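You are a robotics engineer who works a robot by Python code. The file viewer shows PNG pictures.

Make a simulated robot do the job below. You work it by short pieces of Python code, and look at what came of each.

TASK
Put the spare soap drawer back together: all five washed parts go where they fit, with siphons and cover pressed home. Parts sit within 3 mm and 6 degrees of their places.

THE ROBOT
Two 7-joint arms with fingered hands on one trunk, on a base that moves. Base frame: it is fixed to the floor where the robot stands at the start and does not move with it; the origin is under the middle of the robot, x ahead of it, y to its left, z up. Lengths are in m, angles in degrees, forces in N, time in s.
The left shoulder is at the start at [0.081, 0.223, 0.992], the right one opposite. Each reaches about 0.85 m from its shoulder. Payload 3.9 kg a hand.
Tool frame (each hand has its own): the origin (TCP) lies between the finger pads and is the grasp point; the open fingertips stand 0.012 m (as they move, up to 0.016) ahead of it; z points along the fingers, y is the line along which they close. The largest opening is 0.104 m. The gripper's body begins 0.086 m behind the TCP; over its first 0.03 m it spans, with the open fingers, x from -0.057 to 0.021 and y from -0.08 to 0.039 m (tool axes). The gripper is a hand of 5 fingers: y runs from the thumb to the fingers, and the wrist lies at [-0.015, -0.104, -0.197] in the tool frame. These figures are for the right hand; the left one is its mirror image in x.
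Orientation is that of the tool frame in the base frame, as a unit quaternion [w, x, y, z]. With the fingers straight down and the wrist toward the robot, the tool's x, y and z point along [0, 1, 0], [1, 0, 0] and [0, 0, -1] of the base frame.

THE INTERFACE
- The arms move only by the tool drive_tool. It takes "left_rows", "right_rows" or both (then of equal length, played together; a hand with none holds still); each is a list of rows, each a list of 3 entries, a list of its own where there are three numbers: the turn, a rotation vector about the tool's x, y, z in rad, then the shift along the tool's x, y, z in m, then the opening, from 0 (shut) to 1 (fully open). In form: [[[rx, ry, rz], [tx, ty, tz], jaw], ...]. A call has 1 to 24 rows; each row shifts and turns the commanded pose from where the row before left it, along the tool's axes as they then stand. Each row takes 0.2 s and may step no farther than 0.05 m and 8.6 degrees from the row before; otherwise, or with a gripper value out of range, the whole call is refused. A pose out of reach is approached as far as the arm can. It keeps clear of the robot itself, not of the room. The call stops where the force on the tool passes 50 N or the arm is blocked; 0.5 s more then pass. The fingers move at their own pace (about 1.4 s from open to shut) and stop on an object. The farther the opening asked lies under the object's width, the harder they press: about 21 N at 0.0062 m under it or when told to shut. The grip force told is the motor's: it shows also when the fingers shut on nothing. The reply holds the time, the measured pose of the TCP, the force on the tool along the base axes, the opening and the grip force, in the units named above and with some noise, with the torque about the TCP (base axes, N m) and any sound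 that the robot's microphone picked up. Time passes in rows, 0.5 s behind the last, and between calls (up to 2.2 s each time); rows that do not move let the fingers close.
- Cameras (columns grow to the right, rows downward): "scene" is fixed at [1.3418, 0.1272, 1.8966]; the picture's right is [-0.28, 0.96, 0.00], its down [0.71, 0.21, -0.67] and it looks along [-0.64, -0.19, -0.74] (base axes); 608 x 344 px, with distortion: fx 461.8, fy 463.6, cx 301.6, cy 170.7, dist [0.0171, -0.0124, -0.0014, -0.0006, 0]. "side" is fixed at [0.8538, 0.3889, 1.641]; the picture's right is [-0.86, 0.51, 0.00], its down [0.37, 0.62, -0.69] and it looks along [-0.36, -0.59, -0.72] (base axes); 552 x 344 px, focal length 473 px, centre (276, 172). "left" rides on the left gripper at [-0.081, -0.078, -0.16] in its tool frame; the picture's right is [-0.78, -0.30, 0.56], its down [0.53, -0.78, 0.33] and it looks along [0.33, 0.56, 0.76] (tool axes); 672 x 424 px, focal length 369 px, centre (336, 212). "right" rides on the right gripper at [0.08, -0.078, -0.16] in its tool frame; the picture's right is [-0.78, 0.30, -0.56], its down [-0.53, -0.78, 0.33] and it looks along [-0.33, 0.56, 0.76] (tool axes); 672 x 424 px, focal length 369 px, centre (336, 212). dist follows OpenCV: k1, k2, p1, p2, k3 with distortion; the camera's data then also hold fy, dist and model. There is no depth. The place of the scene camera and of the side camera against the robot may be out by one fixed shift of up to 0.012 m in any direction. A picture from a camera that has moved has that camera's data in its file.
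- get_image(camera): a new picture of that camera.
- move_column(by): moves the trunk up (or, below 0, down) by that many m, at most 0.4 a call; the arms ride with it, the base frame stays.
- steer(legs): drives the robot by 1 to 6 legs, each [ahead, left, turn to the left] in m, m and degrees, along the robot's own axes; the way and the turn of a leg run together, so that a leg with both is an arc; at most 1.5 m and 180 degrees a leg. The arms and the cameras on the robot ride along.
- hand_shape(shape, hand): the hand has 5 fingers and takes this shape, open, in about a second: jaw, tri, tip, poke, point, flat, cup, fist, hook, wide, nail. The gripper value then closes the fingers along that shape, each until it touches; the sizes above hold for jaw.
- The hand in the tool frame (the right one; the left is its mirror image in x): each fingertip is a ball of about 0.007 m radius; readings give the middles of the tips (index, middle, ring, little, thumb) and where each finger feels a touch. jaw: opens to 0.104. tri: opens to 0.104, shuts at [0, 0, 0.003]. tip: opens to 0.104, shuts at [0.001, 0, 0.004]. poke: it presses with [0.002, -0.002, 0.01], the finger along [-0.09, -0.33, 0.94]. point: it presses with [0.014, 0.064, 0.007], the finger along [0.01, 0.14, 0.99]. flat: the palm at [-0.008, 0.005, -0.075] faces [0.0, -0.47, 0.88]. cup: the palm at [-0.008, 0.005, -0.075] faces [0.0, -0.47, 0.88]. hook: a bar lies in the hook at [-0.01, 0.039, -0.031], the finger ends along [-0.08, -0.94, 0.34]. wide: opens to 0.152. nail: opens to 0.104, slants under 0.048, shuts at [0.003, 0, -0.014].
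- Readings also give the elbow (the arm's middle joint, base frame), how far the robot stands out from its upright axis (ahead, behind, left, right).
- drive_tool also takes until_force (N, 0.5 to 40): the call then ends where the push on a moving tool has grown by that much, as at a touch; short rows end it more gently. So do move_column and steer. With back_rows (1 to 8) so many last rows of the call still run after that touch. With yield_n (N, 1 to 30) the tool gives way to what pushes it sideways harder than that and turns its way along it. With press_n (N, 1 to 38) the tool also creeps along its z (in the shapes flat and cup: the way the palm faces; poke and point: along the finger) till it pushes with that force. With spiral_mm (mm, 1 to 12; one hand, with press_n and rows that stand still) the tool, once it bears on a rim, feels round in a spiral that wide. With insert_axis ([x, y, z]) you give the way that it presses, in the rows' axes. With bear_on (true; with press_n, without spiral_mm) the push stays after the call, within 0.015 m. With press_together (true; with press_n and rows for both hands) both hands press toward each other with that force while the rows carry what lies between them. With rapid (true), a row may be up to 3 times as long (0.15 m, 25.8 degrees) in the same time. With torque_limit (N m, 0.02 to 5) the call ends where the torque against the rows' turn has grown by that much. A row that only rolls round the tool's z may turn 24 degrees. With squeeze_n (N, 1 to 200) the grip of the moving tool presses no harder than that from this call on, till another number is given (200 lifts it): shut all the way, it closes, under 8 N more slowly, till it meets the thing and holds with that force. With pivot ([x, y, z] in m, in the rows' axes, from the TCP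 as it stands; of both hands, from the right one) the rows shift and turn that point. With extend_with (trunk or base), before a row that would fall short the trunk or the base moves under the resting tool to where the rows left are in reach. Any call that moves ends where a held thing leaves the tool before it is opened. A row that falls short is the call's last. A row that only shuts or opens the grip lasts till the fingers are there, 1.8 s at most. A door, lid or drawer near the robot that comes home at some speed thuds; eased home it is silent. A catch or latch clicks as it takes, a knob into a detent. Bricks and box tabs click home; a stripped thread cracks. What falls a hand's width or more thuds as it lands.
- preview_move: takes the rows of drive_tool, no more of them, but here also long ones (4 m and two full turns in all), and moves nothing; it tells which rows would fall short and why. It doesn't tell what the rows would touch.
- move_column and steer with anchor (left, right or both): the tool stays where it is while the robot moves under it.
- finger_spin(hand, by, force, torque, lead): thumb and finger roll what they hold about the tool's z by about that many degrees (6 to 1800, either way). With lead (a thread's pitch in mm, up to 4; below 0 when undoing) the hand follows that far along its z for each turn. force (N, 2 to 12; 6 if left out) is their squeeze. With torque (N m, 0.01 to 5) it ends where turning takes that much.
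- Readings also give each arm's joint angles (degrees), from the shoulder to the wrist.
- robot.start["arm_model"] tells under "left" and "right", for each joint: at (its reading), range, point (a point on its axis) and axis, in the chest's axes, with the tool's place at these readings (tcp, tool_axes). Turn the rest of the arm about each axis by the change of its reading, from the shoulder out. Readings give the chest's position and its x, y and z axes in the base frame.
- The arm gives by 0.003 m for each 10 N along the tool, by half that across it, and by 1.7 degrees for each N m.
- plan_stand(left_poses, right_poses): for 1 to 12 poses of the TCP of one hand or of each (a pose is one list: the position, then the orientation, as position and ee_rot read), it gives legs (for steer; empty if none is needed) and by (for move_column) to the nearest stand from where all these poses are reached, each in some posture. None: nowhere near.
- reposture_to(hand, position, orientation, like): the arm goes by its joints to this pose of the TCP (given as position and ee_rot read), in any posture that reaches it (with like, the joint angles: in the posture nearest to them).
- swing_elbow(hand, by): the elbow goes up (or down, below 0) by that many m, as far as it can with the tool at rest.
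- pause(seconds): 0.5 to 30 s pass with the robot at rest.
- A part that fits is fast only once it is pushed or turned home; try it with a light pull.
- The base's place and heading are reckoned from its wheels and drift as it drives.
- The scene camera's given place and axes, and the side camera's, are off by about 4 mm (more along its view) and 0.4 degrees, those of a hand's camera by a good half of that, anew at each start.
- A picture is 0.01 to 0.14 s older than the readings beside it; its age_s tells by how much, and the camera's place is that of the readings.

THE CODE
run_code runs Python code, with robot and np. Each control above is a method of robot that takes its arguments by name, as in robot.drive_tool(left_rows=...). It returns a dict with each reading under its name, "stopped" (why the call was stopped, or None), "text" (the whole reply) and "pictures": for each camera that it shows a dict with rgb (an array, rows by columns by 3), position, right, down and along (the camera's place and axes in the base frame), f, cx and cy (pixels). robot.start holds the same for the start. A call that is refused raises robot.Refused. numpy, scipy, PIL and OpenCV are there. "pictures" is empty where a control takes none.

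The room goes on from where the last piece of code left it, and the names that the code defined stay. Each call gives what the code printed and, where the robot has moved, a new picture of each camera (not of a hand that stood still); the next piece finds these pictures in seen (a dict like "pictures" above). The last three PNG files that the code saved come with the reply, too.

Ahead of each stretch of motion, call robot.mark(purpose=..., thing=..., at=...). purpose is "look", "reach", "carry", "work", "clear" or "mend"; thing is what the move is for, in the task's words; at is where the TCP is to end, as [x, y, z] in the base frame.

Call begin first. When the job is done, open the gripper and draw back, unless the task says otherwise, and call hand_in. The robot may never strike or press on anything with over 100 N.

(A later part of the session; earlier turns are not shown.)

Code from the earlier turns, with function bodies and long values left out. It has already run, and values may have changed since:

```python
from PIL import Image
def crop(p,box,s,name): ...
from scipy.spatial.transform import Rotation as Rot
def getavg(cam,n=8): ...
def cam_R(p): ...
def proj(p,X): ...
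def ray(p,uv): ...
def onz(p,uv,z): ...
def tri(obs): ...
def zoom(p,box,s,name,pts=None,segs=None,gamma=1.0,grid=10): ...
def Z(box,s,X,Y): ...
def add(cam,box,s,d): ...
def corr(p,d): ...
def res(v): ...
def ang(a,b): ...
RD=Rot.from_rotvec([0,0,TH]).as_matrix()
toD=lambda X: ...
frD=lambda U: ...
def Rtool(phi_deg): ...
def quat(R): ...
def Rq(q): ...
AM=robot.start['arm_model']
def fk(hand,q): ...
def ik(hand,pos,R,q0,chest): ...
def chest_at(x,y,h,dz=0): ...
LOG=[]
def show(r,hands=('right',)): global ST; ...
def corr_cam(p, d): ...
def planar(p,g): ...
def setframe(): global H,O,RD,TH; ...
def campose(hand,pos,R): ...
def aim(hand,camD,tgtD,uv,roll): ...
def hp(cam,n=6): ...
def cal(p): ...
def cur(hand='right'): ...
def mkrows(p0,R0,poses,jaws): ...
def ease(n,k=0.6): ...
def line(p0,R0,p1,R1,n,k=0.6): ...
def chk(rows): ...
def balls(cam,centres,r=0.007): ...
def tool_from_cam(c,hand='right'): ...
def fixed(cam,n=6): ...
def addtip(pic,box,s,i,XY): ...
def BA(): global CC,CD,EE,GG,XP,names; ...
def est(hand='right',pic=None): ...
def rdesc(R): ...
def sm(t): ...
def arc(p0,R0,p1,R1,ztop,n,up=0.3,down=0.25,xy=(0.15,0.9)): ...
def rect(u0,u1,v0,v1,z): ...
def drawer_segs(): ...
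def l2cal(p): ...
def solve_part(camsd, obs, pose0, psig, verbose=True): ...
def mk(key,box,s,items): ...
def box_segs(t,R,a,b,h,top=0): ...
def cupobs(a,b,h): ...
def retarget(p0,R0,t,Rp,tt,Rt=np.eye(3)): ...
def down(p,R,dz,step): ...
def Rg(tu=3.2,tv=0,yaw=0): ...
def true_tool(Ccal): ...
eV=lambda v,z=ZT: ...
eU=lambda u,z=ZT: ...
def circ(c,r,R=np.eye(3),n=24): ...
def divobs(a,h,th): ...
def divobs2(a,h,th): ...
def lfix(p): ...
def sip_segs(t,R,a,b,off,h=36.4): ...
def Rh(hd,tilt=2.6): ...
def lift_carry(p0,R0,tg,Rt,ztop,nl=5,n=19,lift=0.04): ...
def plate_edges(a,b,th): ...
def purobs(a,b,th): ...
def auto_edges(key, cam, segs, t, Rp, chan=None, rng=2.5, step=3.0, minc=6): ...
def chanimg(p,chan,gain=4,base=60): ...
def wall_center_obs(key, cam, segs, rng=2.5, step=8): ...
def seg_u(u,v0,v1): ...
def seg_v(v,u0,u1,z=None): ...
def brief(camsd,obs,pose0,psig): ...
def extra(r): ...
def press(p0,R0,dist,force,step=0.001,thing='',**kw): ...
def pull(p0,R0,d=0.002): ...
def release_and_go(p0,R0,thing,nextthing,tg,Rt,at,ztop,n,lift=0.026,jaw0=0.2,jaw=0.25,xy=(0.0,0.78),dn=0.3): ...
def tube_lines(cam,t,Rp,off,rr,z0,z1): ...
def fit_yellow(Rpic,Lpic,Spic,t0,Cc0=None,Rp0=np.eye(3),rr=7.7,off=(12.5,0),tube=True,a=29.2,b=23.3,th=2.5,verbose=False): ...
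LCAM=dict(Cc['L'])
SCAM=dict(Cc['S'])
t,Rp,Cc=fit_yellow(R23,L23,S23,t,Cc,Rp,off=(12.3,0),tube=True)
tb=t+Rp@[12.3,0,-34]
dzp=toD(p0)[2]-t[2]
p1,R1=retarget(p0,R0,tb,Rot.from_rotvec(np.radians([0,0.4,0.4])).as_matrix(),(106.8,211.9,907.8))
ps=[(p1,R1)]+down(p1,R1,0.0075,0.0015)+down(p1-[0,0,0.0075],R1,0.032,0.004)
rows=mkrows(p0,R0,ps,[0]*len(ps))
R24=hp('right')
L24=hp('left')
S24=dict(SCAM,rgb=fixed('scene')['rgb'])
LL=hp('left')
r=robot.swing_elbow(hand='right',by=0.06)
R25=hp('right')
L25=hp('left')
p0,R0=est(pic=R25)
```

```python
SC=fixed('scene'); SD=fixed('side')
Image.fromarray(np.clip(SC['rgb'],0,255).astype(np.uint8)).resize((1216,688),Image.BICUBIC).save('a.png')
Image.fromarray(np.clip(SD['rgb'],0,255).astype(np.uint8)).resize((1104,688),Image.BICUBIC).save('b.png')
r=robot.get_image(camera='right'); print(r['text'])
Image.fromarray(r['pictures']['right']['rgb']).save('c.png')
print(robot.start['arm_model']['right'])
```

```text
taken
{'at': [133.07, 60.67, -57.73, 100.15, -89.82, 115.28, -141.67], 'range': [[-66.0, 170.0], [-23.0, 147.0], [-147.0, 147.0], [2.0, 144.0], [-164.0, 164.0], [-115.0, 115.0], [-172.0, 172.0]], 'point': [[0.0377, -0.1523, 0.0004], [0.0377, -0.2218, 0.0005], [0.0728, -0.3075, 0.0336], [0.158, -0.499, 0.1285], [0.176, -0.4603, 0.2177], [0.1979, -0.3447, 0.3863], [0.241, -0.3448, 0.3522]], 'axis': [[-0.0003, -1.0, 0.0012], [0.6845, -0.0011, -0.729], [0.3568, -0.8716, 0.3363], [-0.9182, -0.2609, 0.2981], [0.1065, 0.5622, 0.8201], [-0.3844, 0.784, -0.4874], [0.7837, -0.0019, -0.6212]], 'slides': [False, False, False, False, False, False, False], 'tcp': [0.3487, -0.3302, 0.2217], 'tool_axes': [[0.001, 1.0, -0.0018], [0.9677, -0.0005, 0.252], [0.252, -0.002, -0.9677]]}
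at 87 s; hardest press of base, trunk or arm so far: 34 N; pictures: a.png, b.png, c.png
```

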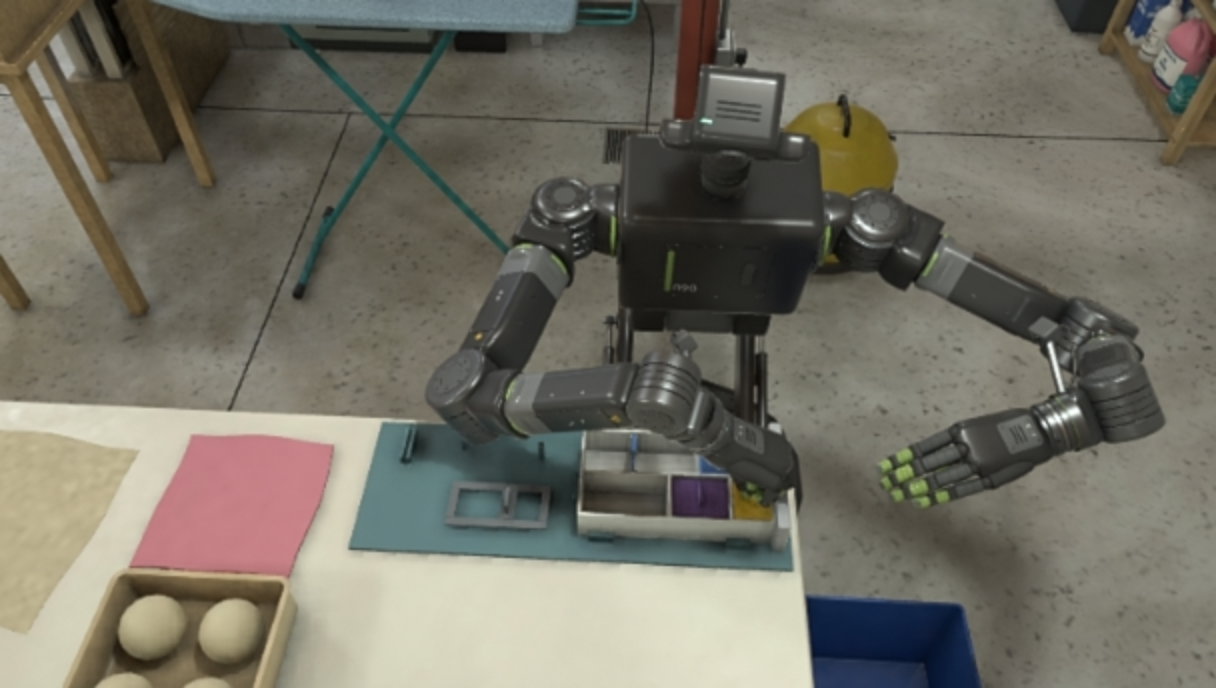

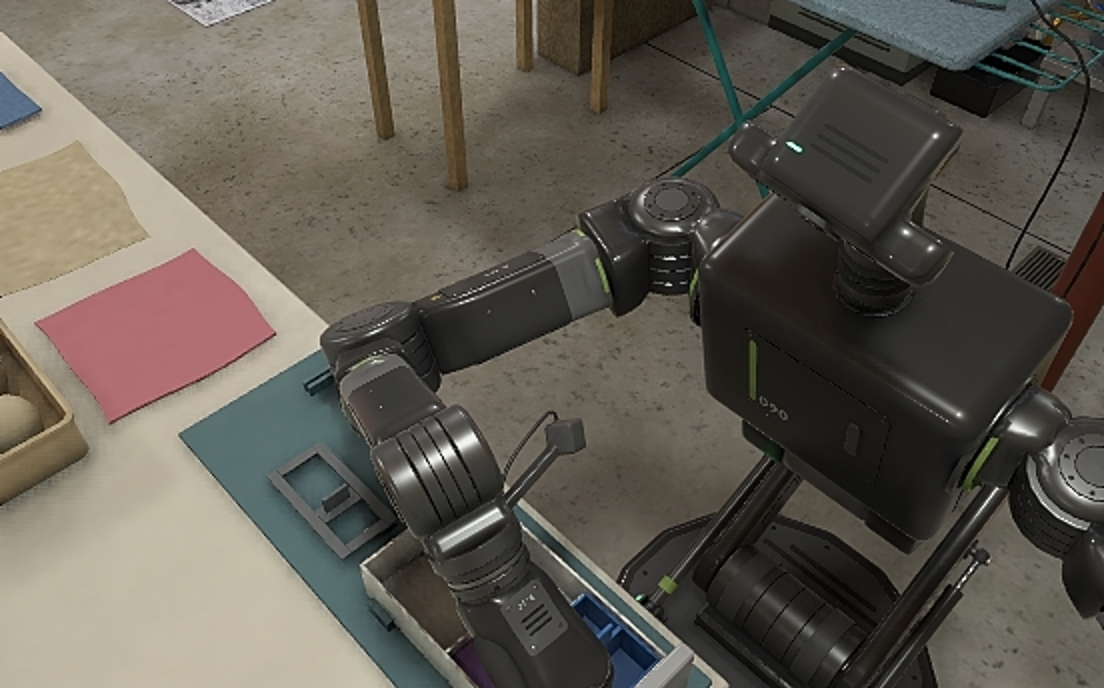

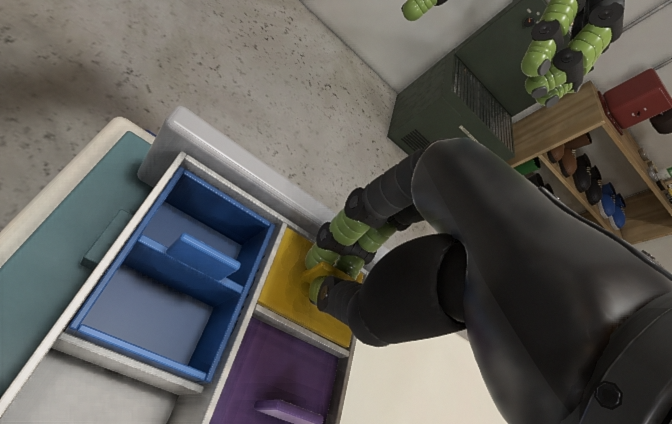

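```python
print(LOG[-1].keys())
for l in LOG:
    try:
        print(l['time_s'], np.round(toD(l['right_position'])), 'elb',np.round(toD(l['right_elbow'])), 'chest',l.get('chest position'), np.round(np.array(l.get('chest axes'))[1],4), np.round(np.degrees(np.arcsin(-np.array(l.get('chest axes'))[0][2])),1), l.get('trunk travel left (down, up)'))
    except Exception as e: print('x',e)
print(robot.start['text'])
```

```text
dict_keys(['stopped', 'text', 'time_s', 'left_position', 'left_ee_rot', 'left_ft_force', 'left_ft_torque', 'left_width', 'left_finger_force', 'left_shape', 'left_fingertips', 'left_joint angles', 'left_elbow', 'right_position', 'right_ee_rot', 'right_ft_force', 'right_ft_torque', 'right_width', 'right_finger_force', 'right_shape', 'right_fingertips', 'right_touch', 'right_joint angles', 'right_elbow', 'right hand out of reach, approached as far as the arm can', 'the right forearm leant on something, up to 42 N', 'trunk travel left (down, up)', 'robot x, y, heading', 'stands out', 'chest position', 'chest axes', 'hardest press of base, trunk or arm so far', 'stops so far', 'stopped (right hand)'])
2.5 [  35. -161. 1126.] elb [-172. -333. 1086.] chest [0.26, -0.0016, 1.0015] [-0.23    0.9732  0.0013] 14.5 [-0.125, 0.266]
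10.2 [ 100. -228. 1025.] elb [-209. -361. 1033.] chest [0.2605, -0.002, 1.0021] [-0.23    0.9732  0.0015] 14.4 [-0.125, 0.266]
13.6 [ 100. -226.  953.] elb [-239. -370. 1013.] chest [0.2596, 0.0002, 1.0038] [-0.23    0.9732  0.0003] 14.3 [-0.125, 0.266]
16.2 [  98. -226.  921.] elb [-255. -374. 1004.] chest [0.2596, 0.0002, 1.0037] [-0.23    0.9732  0.0003] 14.3 [-0.125, 0.266]
21.7 [ 32. 192. 986.] elb [ -21. -174. 1044.] chest [0.262, 0.0007, 0.9988] [-0.2301  0.9732 -0.0012] 14.8 [-0.125, 0.266]
25.4 [ 29. 192. 924.] elb [ -27. -195.  997.] chest [0.2618, 0.0006, 0.9991] [-0.23    0.9732 -0.0012] 14.7 [-0.123, 0.268]
27.4 [ 31. 191. 946.] elb [ -28. -192. 1011.] chest [0.2617, 0.0007, 0.9991] [-0.23    0.9732 -0.0013] 14.7 [-0.123, 0.268]
31.5 [   9. -241.  948.] elb [-238. -370.  986.] chest [0.2608, -0.0014, 1.0005] [-0.23    0.9732  0.0004] 14.6 [-0.123, 0.268]
34.0 [   7. -239.  926.] elb [-254. -374.  982.] chest [0.2607, -0.0014, 1.0005] [-0.23    0.9732  0.0005] 14.6 [-0.123, 0.268]
38.2 [ 30.  66. 977.] elb [ -76. -273. 1005.] chest [0.2633, 0.0018, 0.9994] [-0.2301  0.9732 -0.0006] 14.8 [-0.123, 0.268]
39.9 [ 27.  63. 973.] elb [ -77. -272. 1006.] chest [0.2611, 0.0018, 0.9999] [-0.23    0.9732 -0.0006] 14.6 [-0.123, 0.268]
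42.9 [ 28.  64. 930.] elb [ -85. -280.  983.] chest [0.2611, 0.0019, 0.9998] [-0.23    0.9732 -0.0007] 14.6 [-0.124, 0.267]
45.1 [ 28.  64. 955.] elb [ -83. -276.  992.] chest [0.261, 0.0018, 0.9999] [-0.23    0.9732 -0.0006] 14.6 [-0.124, 0.267]
47.9 [   2. -148.  944.] elb [-223. -369.  983.] chest [0.2619, 0.0001, 1.0006] [-0.23    0.9732  0.0002] 14.6 [-0.124, 0.267]
51.9 [  17. -165.  948.] elb [-245. -373. 1001.] chest [0.2601, -0.0007, 1.0033] [-0.23    0.9732  0.    ] 14.3 [-0.124, 0.267]
54.2 [  16. -166.  920.] elb [-261. -376.  997.] chest [0.2601, -0.0008, 1.0032] [-0.23    0.9732  0.0001] 14.3 [-0.124, 0.267]
60.2 [ 96. 147. 965.] elb [ -18. -179.  981.] chest [0.262, 0.0016, 1.0001] [-0.23    0.9732 -0.0011] 14.6 [-0.124, 0.267]
62.4 [ 91. 147. 951.] elb [ -23. -180.  968.] chest [0.2619, 0.0016, 1.0001] [-0.23    0.9732 -0.0012] 14.6 [-0.124, 0.267]
65.4 [ 92. 148. 923.] elb [ -21. -185.  949.] chest [0.2622, 0.0016, 1.0] [-0.23    0.9732 -0.0011] 14.6 [-0.124, 0.267]
67.4 [ 92. 148. 922.] elb [ -25. -187.  948.] chest [0.262, 0.0015, 0.9999] [-0.2301  0.9732 -0.0011] 14.6 [-0.125, 0.267]
68.5 [ 91. 148. 923.] elb [ -28. -184.  949.] chest [0.2625, 0.0015, 1.0] [-0.23    0.9732 -0.001 ] 14.7 [-0.125, 0.267]
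70.6 [ 92. 148. 951.] elb [ -18. -176.  965.] chest [0.2619, 0.0017, 1.0001] [-0.23    0.9732 -0.0012] 14.6 [-0.125, 0.267]
74.4 [ -1. -57. 949.] elb [-160. -335.  945.] chest [0.2622, 0.0012, 1.0009] [-0.23    0.9732 -0.0001] 14.6 [-0.125, 0.267]
77.0 [  1. -57. 919.] elb [-174. -340.  938.] chest [0.2615, -0.0001, 0.9993] [-0.23    0.9732 -0.0001] 14.7 [-0.125, 0.267]
82.0 [ 92. 213. 962.] elb [  -4. -128.  985.] chest [0.261, 0.0024, 1.0021] [-0.23    0.9732 -0.0015] 14.5 [-0.125, 0.267]
83.0 [ 91. 210. 959.] elb [  -9. -137.  978.] chest [0.261, 0.0022, 1.0021] [-0.23    0.9732 -0.0013] 14.5 [-0.125, 0.267]
86.1 [ 90. 214. 929.] elb [ -12. -147.  956.] chest [0.2589, 0.0059, 1.002] [-0.2302  0.9731 -0.0049] 14.4 [-0.126, 0.265]
86.9 [ 91. 216. 930.] elb [  -8. -150.  963.] chest [0.2589, 0.0063, 1.0019] [-0.2301  0.9732 -0.0055] 14.4 [-0.125, 0.266]
time_s: 0.0
left_position: [0.458, 0.0594, 1.103]
left_ee_rot: [-0.002, 0.707, 0.707, 0.0]
left_ft_force: [-1.0, -0.4, 0.0]
left_ft_torque: [-0.02, -0.03, 0.01]
left_width: 0.1037
left_finger_force: 0.0
left_shape: jaw
left_fingertips: [[-0.006, 0.0585, 0.003], [0.0117, 0.0591, 0.0038], [0.0278, 0.0606, -0.0001], [0.0436, 0.057, -0.019], [0.0005, -0.0591, 0.0015]]
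left_joint angles: [131.6, 22.9, -61.9, 99.9, 84.6, -115.3, 73.6]
left_elbow: [0.3501, 0.3366, 1.1412]
right_position: [0.4395, -0.3335, 1.1269]
right_ee_rot: [0.0, 0.707, 0.707, 0.0]
right_ft_force: [0.6, 0.4, -0.6]
right_ft_torque: [0.01, 0.0, 0.02]
right_width: 0.1037
right_finger_force: 0.1
right_shape: jaw
right_fingertips: [[0.0064, 0.0583, 0.0025], [-0.0105, 0.0595, 0.0041], [-0.028, 0.0592, 0.0006], [-0.0427, 0.0567, -0.0194], [0.0001, -0.0586, 0.0029]]
right_joint angles: [133.1, 60.7, -57.7, 100.1, -89.8, 115.3, -141.7]
right_elbow: [0.2291, -0.4993, 1.0875]
trunk travel left (down, up): [-0.125, 0.266]
robot x, y, heading: [0.0004, -0.0012, -0.1]
stands out: [0.535, 0.439, 0.405, 0.578]
chest position: [0.044, -0.0009, 1.0023]
chest axes: [[0.968, 0.0003, -0.2508], [0.0, 1.0, 0.0012], [0.2508, -0.0012, 0.968]]
at 87 s; hardest press of base, trunk or arm so far: 34 N; pictures: none, as the robot has not moved
```

```python
def elb(r): print('elbow',np.round(toD(r['right_elbow'])),'chest',r['chest position'],'roll',r['chest axes'][1][2],'tips',r['right_fingertips'][0],r['right_fingertips'][4])
p0,R0=est()
robot.mark(purpose='mend',thing='yellow siphon (elbow off the stand)',at=[float(x) for x in p0+[0,0,0.018]])
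r=robot.move_column(by=0.018); show(r); extra(r); elb(r); print(r['text'])
```

```text
t 87.9 stopped None
right pos [ 92.  212.3 945.6] F [0.0, -1.0, -0.6] M [0.0, 0.04, 0.0] w 0.0001 grip 20.1 q [87.5, 13.7, -44.8, 91.8, 85.7, -90.5, -18.6]
['the right forearm leant on something, up to 24 N', 'hardest press of base, trunk or arm so far: 34 N', 'stops so far: 1']
elbow [ -17. -116.  944.] chest [0.2513, -0.0004, 1.0227] roll -0.0013 tips [0.0065, 0.0058, 0.0037] [-0.0002, -0.0082, 0.0027]
time_s: 87.9
left_position: [0.6635, 0.3152, 1.0204]
left_ee_rot: [0.301, 0.894, 0.325, -0.067]
left_ft_force: [0.1, -0.3, 0.5]
left_ft_torque: [0.03, 0.01, 0.01]
left_width: 0.1035
left_finger_force: 0.0
left_shape: jaw
left_fingertips: [[-0.006, 0.0585, 0.003], [0.0117, 0.0591, 0.0038], [0.0278, 0.0606, -0.0001], [0.0436, 0.057, -0.019], [0.0005, -0.0591, 0.0015]]
left_joint angles: [70.8, 47.3, -15.6, 92.8, 113.8, -84.7, -15.5]
left_elbow: [0.3797, 0.5007, 0.9123]
right_position: [0.695, 0.1433, 0.9456]
right_ee_rot: [0.013, -0.102, 0.994, 0.042]
right_ft_force: [0.0, -1.0, -0.6]
right_ft_torque: [0.0, 0.04, 0.0]
right_width: 0.0001
right_finger_force: 20.1
right_shape: tri
right_fingertips: [[0.0065, 0.0058, 0.0037], [-0.0106, 0.0033, 0.0031], [-0.025, -0.0036, -0.0658], [-0.0368, -0.0064, -0.0713], [-0.0002, -0.0082, 0.0027]]
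right_touch: [[0.0085, 0.0021, 0.0044], [-0.0107, 0.0, 0.0036], -, -, [0.0003, -0.0031, 0.0029]]
right_joint angles: [87.5, 13.7, -44.8, 91.8, 85.7, -90.5, -18.6]
right_elbow: [0.6602, -0.2005, 0.9444]
the right forearm leant on something, up to 24 N
trunk travel left (down, up): [-0.143, 0.248]
robot x, y, heading: [0.2178, -0.0083, 13.3]
stands out: [0.584, 0.433, 0.535, 0.36]
chest position: [0.2513, -0.0004, 1.0227]
chest axes: [[0.9495, 0.2241, -0.2196], [-0.23, 0.9732, -0.0013], [0.2135, 0.0517, 0.9756]]
hardest press of base, trunk or arm so far: 34 N
stops so far: 1
at 88 s; hardest press of base, trunk or arm so far: 34 N; pictures: scene, right, left, side
```

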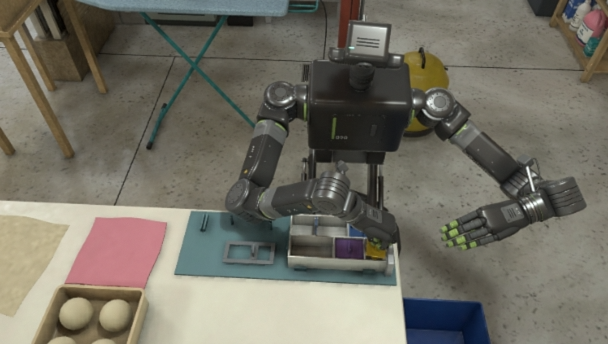

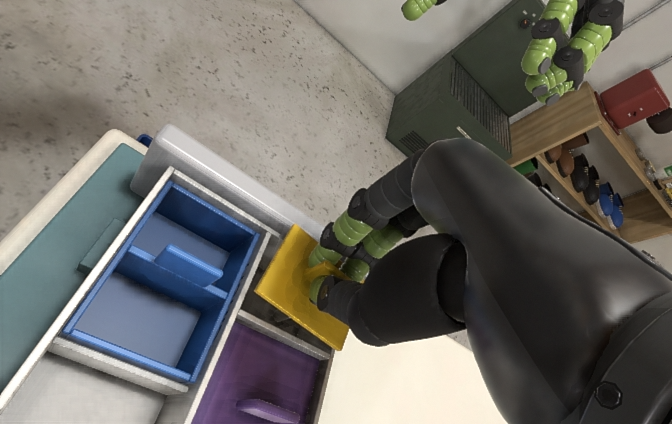

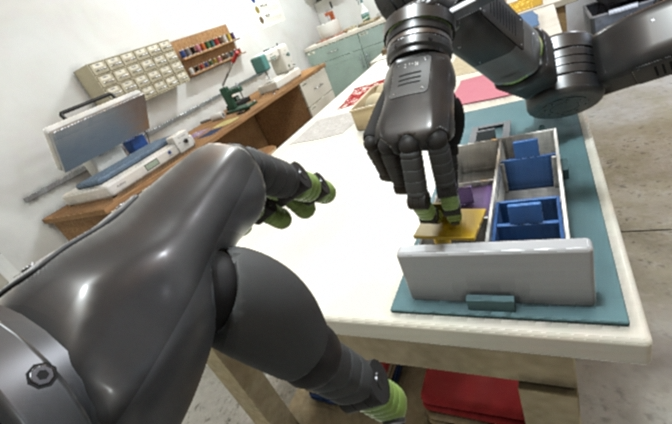

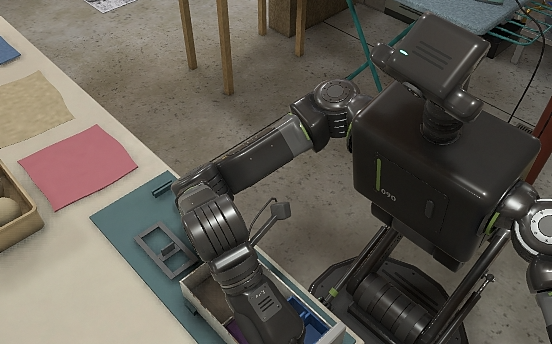

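```python
SC=fixed('scene'); SD=fixed('side'); L26=hp('left'); R26=hp('right')
zoom(SC,(180,150,330,270),7,'a.png',gamma=0.7)
zoom(L26,(480,0,672,180),6,'b.png',gamma=0.7)
zoom(SD,(130,140,270,260),7,'c.png',gamma=0.7)
```

```text
at 88 s; hardest press of base, trunk or arm so far: 34 N; pictures: a.png, b.png, c.png
```

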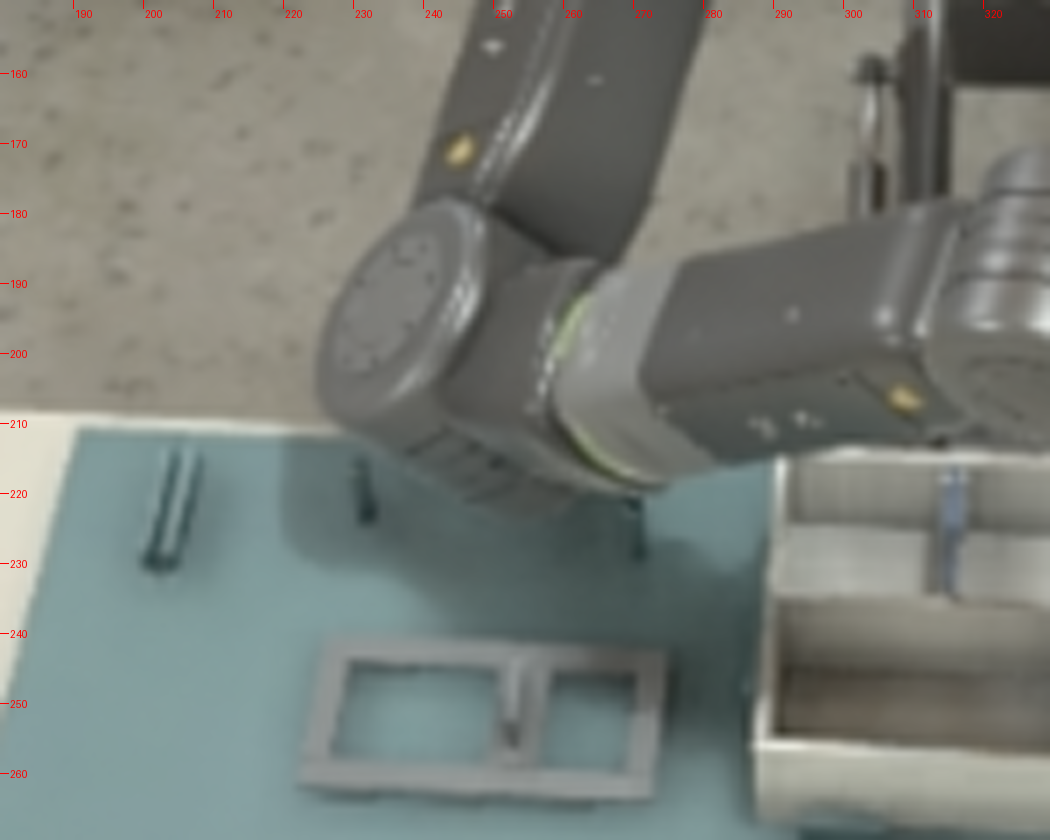

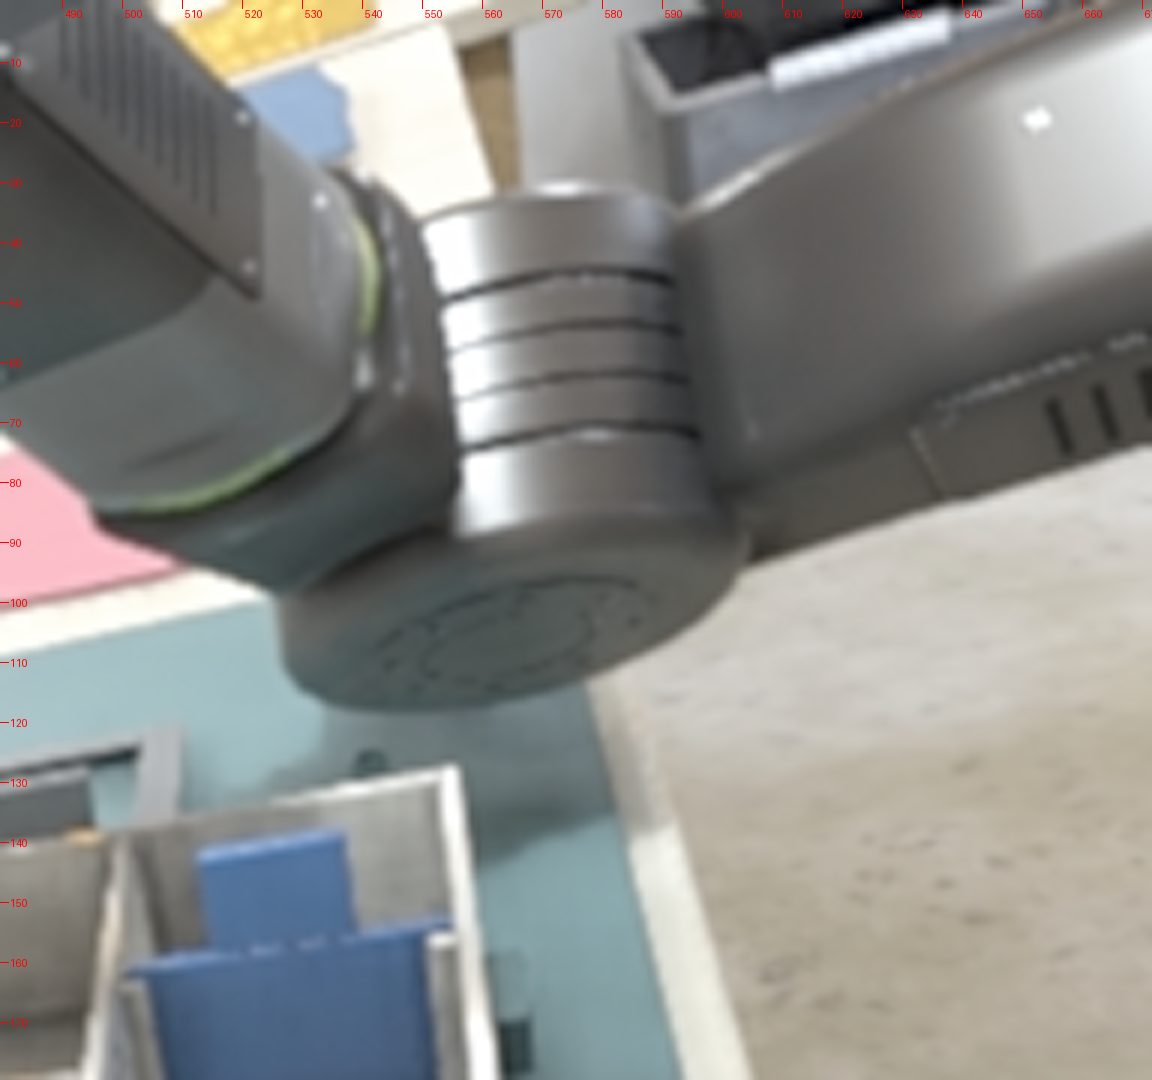

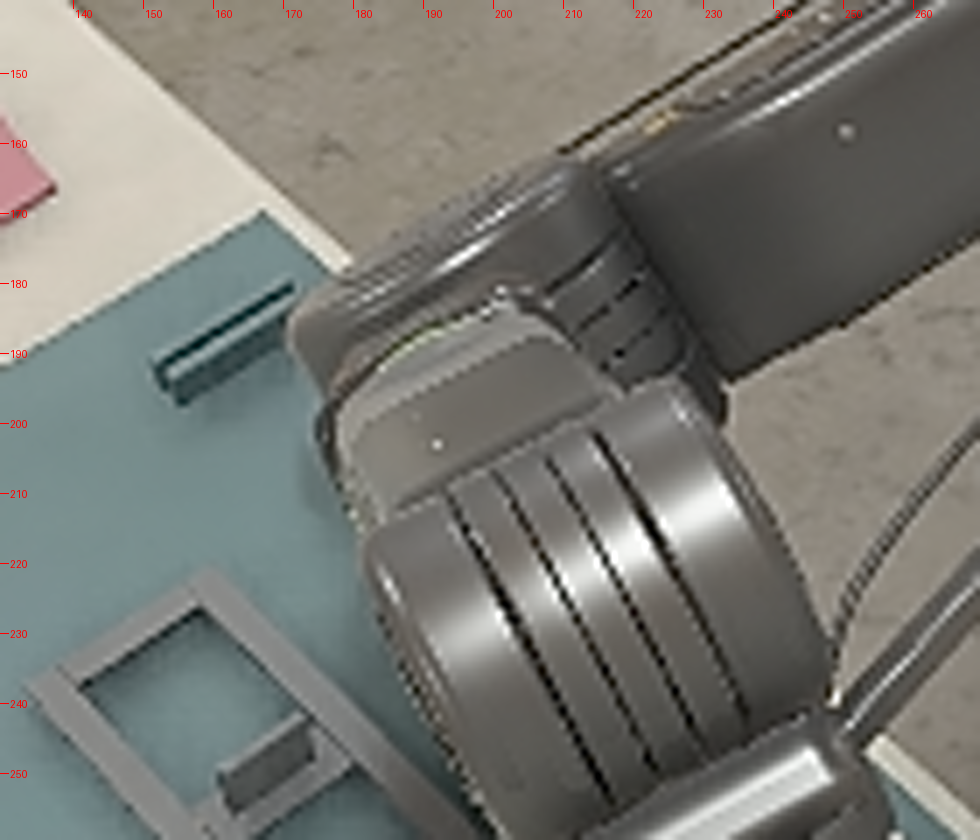

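```python
def chest_of(l): return np.array(l['chest position']), np.array(l['chest axes']).T
def arm_geo(l,q=None,ch=None):
    cp,cR=ch if ch is not None else chest_of(l)
    q=np.array(l['right_joint angles']) if q is None else q
    m=AM['right']; R=np.eye(3); t=np.zeros(3); pts=[]; axs=[]
    for i in range(7):
        ax=np.array(m['axis'][i]); ax=ax/np.linalg.norm(ax); p=np.array(m['point'][i])
        pts.append(cp+cR@(R@p+t)); axs.append(cR@R@ax)
        Ri=Rot.from_rotvec(ax*np.radians(q[i]-m['at'][i])).as_matrix()
        t=R@(p-Ri@p)+t; R=R@Ri
    return pts,axs,cp+cR@(R@np.array(m['tcp'])+t)
pts,axs,tcp=arm_geo(ST)
print([np.round(toD(p)) for p in pts], toD(tcp), toD(ST['right_elbow']), np.round(RD.T@axs[3],3))
def cyl_segs(c,a,r,h0,h1,n=24):
    e1=np.cross(a,[0,0,1.]); e1/=np.linalg.norm(e1); e2=np.cross(a,e1); S=[]
    for h in (h0,h1):
        P=[c+a*h+r*(np.cos(t)*e1+np.sin(t)*e2) for t in np.linspace(0,2*np.pi,n+1)]
        S+=list(zip(P[:-1],P[1:]))
    S.append((c+a*h0,c+a*h1)); return S
E=np.array(ST['right_elbow']); a4=axs[3]
S=cyl_segs(E,a4,0.04,-0.05,0.05)
zoom(SC,(180,150,330,270),7,'a.png',gamma=0.7,segs=S,pts=[E,frD((2,-163,897)),frD((15,-57,897))])
zoom(cal(L26),(480,0,672,180),6,'b.png',gamma=0.7,segs=S,pts=[E,frD((2,-163,897)),frD((15,-57,897))])
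zoom(SD,(130,140,270,260),7,'c.png',gamma=0.7,segs=S,pts=[E])
```

```text
[array([-334.,   17., 1015.]), array([-333.,  -52., 1015.]), array([-240.,  -74.,  990.]), array([ -18., -113.,  945.]), array([  31.,  -49., 1004.]), array([  94.,   94., 1137.]), array([  96.,  130., 1096.])] [ 88.4651 214.0438 948.0262] [ -17.2354 -115.5526  944.4   ] [ 0.029 -0.687  0.726]
at 88 s; hardest press of base, trunk or arm so far: 34 N; pictures: a.png, b.png, c.png
```

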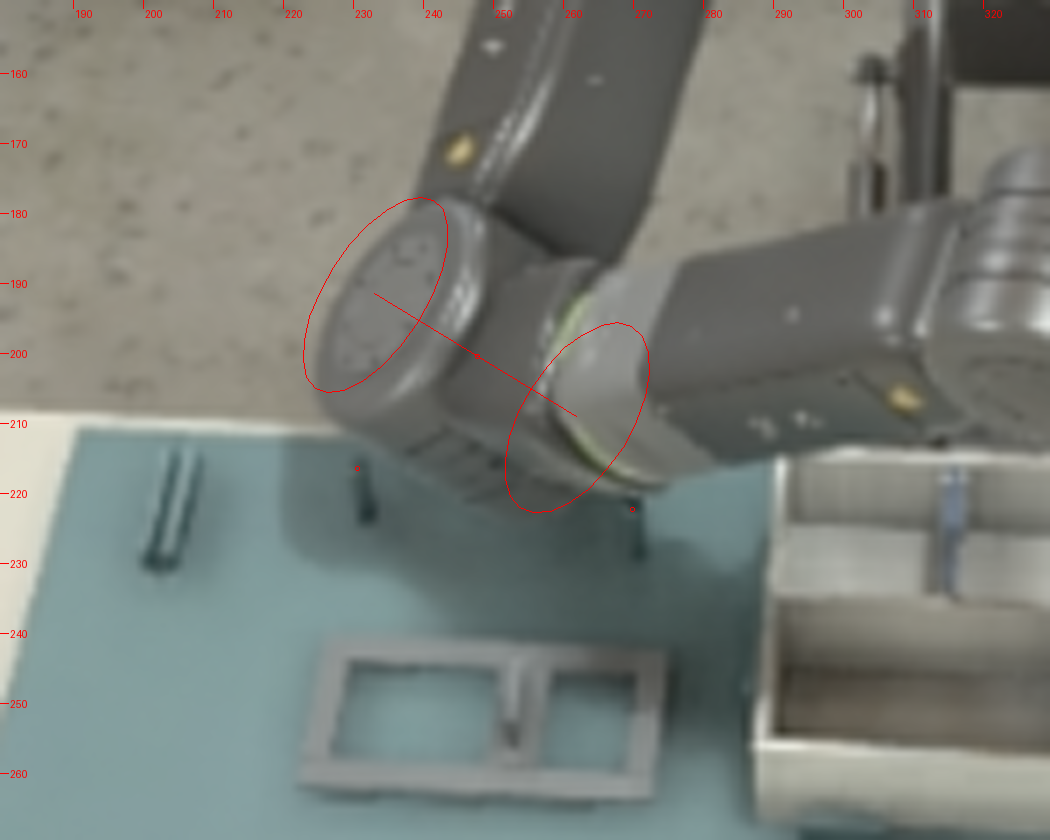

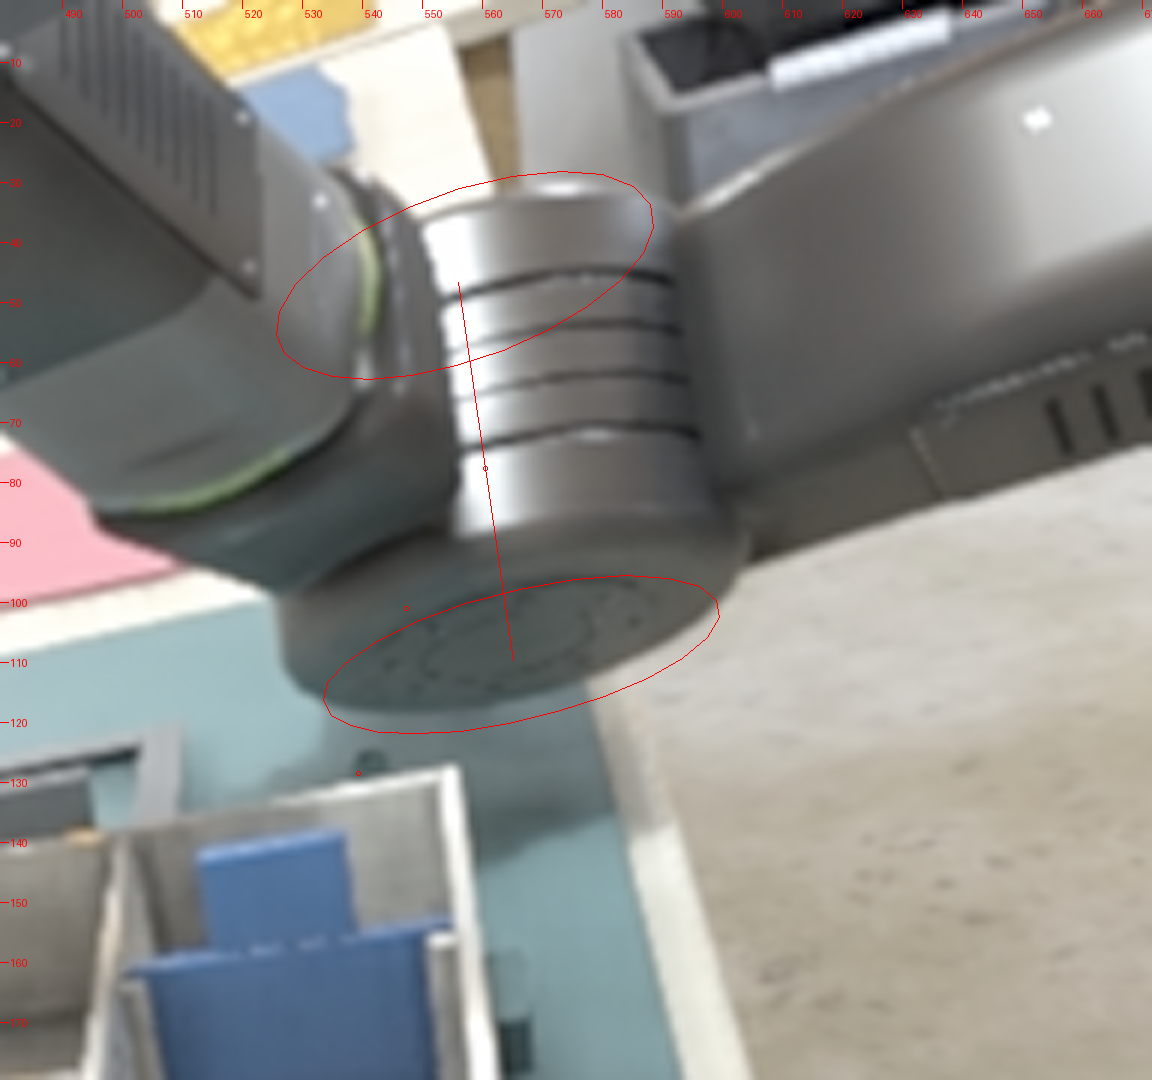

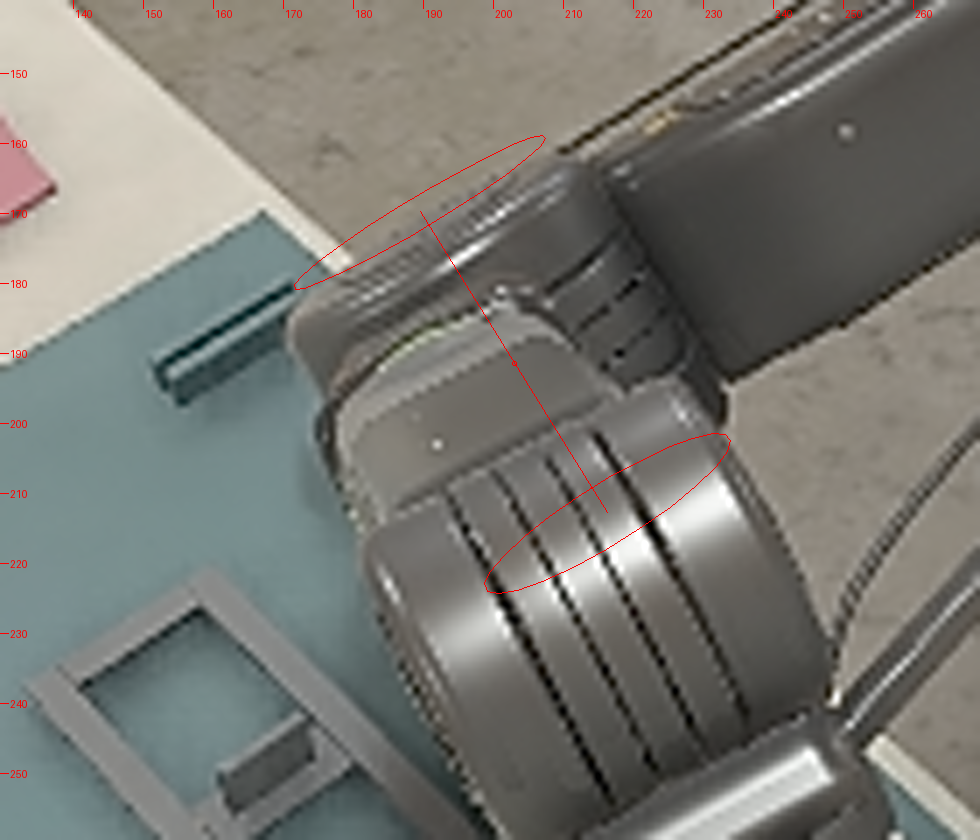

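```python
def sd_cyl(X,c,a,r=0.046,h=0.044):
    d=X-c; z=d@a; rr=np.linalg.norm(d-np.outer(z,a),axis=1)
    q=np.c_[rr-r,np.abs(z)-h]
    return np.linalg.norm(np.maximum(q,0),axis=1)+np.minimum(q.max(1),0)
PEG=[np.array([frD((u+3*np.cos(t),v+3*np.sin(t),z)) for z in np.arange(868,898.1,2) for t in np.linspace(0,6.28,9)]) for u,v in ((2,-163),(15,-57))]
def gaps(E,a):
    low=E[2]-0.044*abs(a[2])-0.046*np.sqrt(1-a[2]**2)
    return [round(1000*sd_cyl(P,E,a).min(),1) for P in PEG], round(1000*low)
for l in LOG[-14:]:
    pts,axs,tcp=arm_geo(l); E=np.array(l['right_elbow'])
    print(l['time_s'],np.round(toD(E)),np.round(RD.T@axs[3],2),gaps(E,axs[3]))
# self-motion path from now
def self_motion(l,n=16,step=3.0,dp=np.zeros(3),ch=None):
    ch=ch or chest_of(l); q=np.array(l['right_joint angles'],float)
    p,R,_=fk('right',q); p=p+ch[1].T@dp; out=[]
    def err(q):
        a,b,_=fk('right',q); return np.r_[(a-p),Rot.from_matrix(b@R.T).as_rotvec()*0.3]
    def J(q): return np.array([(err(q+0.01*np.eye(7)[i])-err(q))/0.01 for i in range(7)]).T
    off=np.array(l['right_elbow'])-arm_geo(l)[0][3]
    for k in range(n):
        for _ in range(5): q=q-np.linalg.pinv(J(q))@err(q)
        pts,axs,_=arm_geo(l,q,ch); E=pts[3]+off; out.append((q.copy(),E,axs[3]))
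        nv=np.linalg.svd(J(q))[2][-1]
        if arm_geo(l,q+nv,ch)[0][3][2]<pts[3][2]: nv=-nv
        q=q+nv*step*2
    return out
for q,E,a in self_motion(ST,n=20): print(np.round(q),np.round(toD(E)),gaps(E,a))
```

```text
54.2 [-261. -376.  997.] [-0.49 -0.09  0.87] ([np.float64(286.7), np.float64(368.0)], 936)
60.2 [ -18. -179.  981.] [-0.2  -0.56  0.8 ] ([np.float64(33.8), np.float64(95.9)], 918)
62.4 [ -23. -180.  968.] [-0.17 -0.57  0.81] ([np.float64(24.4), np.float64(87.9)], 905)
65.4 [ -21. -185.  949.] [-0.13 -0.55  0.82] ([np.float64(11.1), np.float64(78.6)], 886)
67.4 [ -25. -187.  948.] [-0.12 -0.56  0.82] ([np.float64(11.8), np.float64(80.4)], 886)
68.5 [ -28. -184.  949.] [-0.12 -0.56  0.82] ([np.float64(12.0), np.float64(80.0)], 887)
70.6 [ -18. -176.  965.] [-0.17 -0.58  0.8 ] ([np.float64(18.3), np.float64(82.2)], 902)
74.4 [-160. -335.  945.] [-0.5  -0.41  0.76] ([np.float64(175.0), np.float64(265.2)], 882)
77.0 [-174. -340.  938.] [-0.43 -0.37  0.82] ([np.float64(186.8), np.float64(276.8)], 876)
82.0 [  -4. -128.  985.] [-0.11 -0.57  0.82] ([np.float64(30.9), np.float64(67.7)], 922)
83.0 [  -9. -137.  978.] [-0.11 -0.56  0.82] ([np.float64(20.3), np.float64(67.2)], 915)
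86.1 [ -12. -147.  956.] [-0.06 -0.54  0.84] ([np.float64(-1.5), np.float64(53.9)], 894)
86.9 [  -8. -150.  963.] [-0.07 -0.53  0.85] ([np.float64(4.0), np.float64(60.2)], 901)
87.9 [ -17. -116.  944.] [ 0.03 -0.69  0.73] ([np.float64(21.0), np.float64(26.9)], 881)
[ 88.  14. -45.  92.  86. -90. -19.] [ -17. -116.  944.] ([np.float64(21.0), np.float64(26.9)], 881)
[ 90.  16. -48.  92.  88. -88. -18.] [ -17. -125.  956.] ([np.float64(20.2), np.float64(42.1)], 892)
[ 92.  17. -52.  92.  91. -85. -18.] [ -17. -134.  967.] ([np.float64(18.0), np.float64(56.6)], 904)
[ 94.  19. -55.  92.  94. -82. -19.] [ -18. -143.  979.] ([np.float64(21.3), np.float64(70.4)], 917)
[ 96.  20. -59.  92.  96. -79. -19.] [ -19. -150.  991.] ([np.float64(34.5), np.float64(83.6)], 930)
[ 99.  22. -63.  92.  99. -76. -19.] [ -20. -156. 1004.] ([np.float64(50.1), np.float64(96.0)], 944)
[101.  23. -66.  92. 102. -73. -20.] [ -22. -162. 1016.] ([np.float64(66.5), np.float64(107.8)], 958)
[104.  24. -70.  92. 104. -71. -20.] [ -24. -167. 1029.] ([np.float64(82.9), np.float64(119.2)], 972)
[107.  25. -74.  92. 107. -68. -21.] [ -26. -170. 1042.] ([np.float64(98.6), np.float64(130.4)], 986)
[109.  25. -77.  92. 110. -65. -22.] [ -29. -173. 1054.] ([np.float64(113.4), np.float64(141.4)], 999)
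[112.  26. -81.  92. 113. -63. -23.] [ -32. -176. 1067.] ([np.float64(127.5), np.float64(152.1)], 1012)
[115.  26. -85.  92. 115. -61. -24.] [ -35. -177. 1079.] ([np.float64(140.6), np.float64(162.6)], 1025)
[117.  26. -88.  92. 118. -58. -26.] [ -38. -178. 1092.] ([np.float64(152.8), np.float64(172.9)], 1037)
[120.  26. -92.  92. 121. -56. -27.] [ -41. -178. 1104.] ([np.float64(164.1), np.float64(182.9)], 1048)
[122.  26. -95.  92. 125. -54. -29.] [ -45. -177. 1115.] ([np.float64(174.5), np.float64(192.7)], 1059)
[125.  26. -99.  92. 128. -52. -31.] [ -49. -176. 1127.] ([np.float64(184.2), np.float64(202.2)], 1070)
[ 127.   25. -102.   92.  131.  -50.  -33.] [ -52. -174. 1138.] ([np.float64(193.7), np.float64(211.4)], 1080)
[ 130.   25. -106.   92.  135.  -48.  -35.] [ -56. -171. 1149.] ([np.float64(203.1), np.float64(220.3)], 1089)
[ 132.   24. -109.   92.  138.  -47.  -37.] [ -60. -168. 1159.] ([np.float64(212.3), np.float64(229.0)], 1099)
[ 134.   23. -112.   92.  142.  -45.  -39.] [ -64. -165. 1169.] ([np.float64(221.4), np.float64(237.3)], 1108)
at 88 s; hardest press of base, trunk or arm so far: 34 N; pictures: none, as the robot has not moved
```

```python
p0,R0=est(pic=R26)
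robot.mark(purpose='mend',thing='yellow siphon (elbow up, clear of the stands)',at=[float(x) for x in p0])
r=robot.swing_elbow(hand='right',by=0.12); show(r); extra(r); elb(r)
pts,axs,tcp=arm_geo(ST); print(gaps(np.array(ST['right_elbow']),axs[3]))
```

```text
t 89.5 stopped None
right pos [ 91.8 212.6 946. ] F [-0.2, -0.7, 0.5] M [0.01, 0.03, 0.02] w 0.0001 grip 21.0 q [109.8, 25.3, -78.3, 91.8, 110.1, -64.7, -22.3]
['hardest press of base, trunk or arm so far: 34 N', 'stops so far: 1']
elbow [ -31. -171. 1058.] chest [0.2511, -0.0003, 1.0237] roll -0.0011 tips [0.0099, 0.005, 0.0035] [-0.0002, -0.0082, 0.0027]
([np.float64(117.3), np.float64(143.6)], 1003)
at 89 s; hardest press of base, trunk or arm so far: 34 N; pictures: scene, side
```

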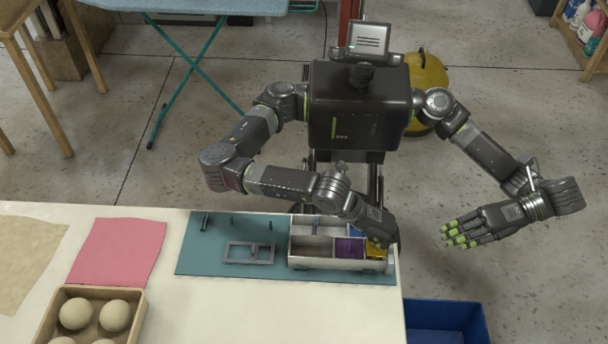

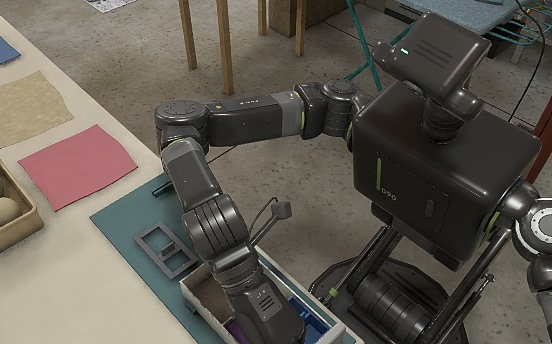

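```python
R27=hp('right'); L27=hp('left'); S27=fixed('scene')
print('left moved',np.round(RD.T@(np.array(L27['position'])-np.array(L25['position']))*1000,2), np.degrees(Rot.from_matrix(cam_R(L27).T@cam_R(L25)).as_rotvec()).round(2))
LCAM_old=dict(LCAM)
Q=cam_R(L27).T@cam_R(L25)
Ln=dict(LCAM); Ln['position']=np.array(L27['position'])+Q@(np.array(LCAM['position'])-np.array(L25['position']))
for k in ('right','down','along'): Ln[k]=Q@np.array(LCAM[k])
Ln['rgb']=L27['rgb']
zoom(Ln,(390,110,610,320),5,'a.png',segs=drawer_segs())
zoom(cal(R27),(50,120,400,424),3,'b.png',segs=drawer_segs())
p0,R0=est(pic=R27); print(toD(p0),rdesc(R0))
```

```text
left moved [ 0.28 -0.58 16.7 ] [-0.02 -0.33 -0.02]
[ 92.482  212.4544 945.6322] heading-H 89.08 tilt_u 4.68 tilt_v -2.29
at 89 s; hardest press of base, trunk or arm so far: 34 N; pictures: a.png, b.png
```

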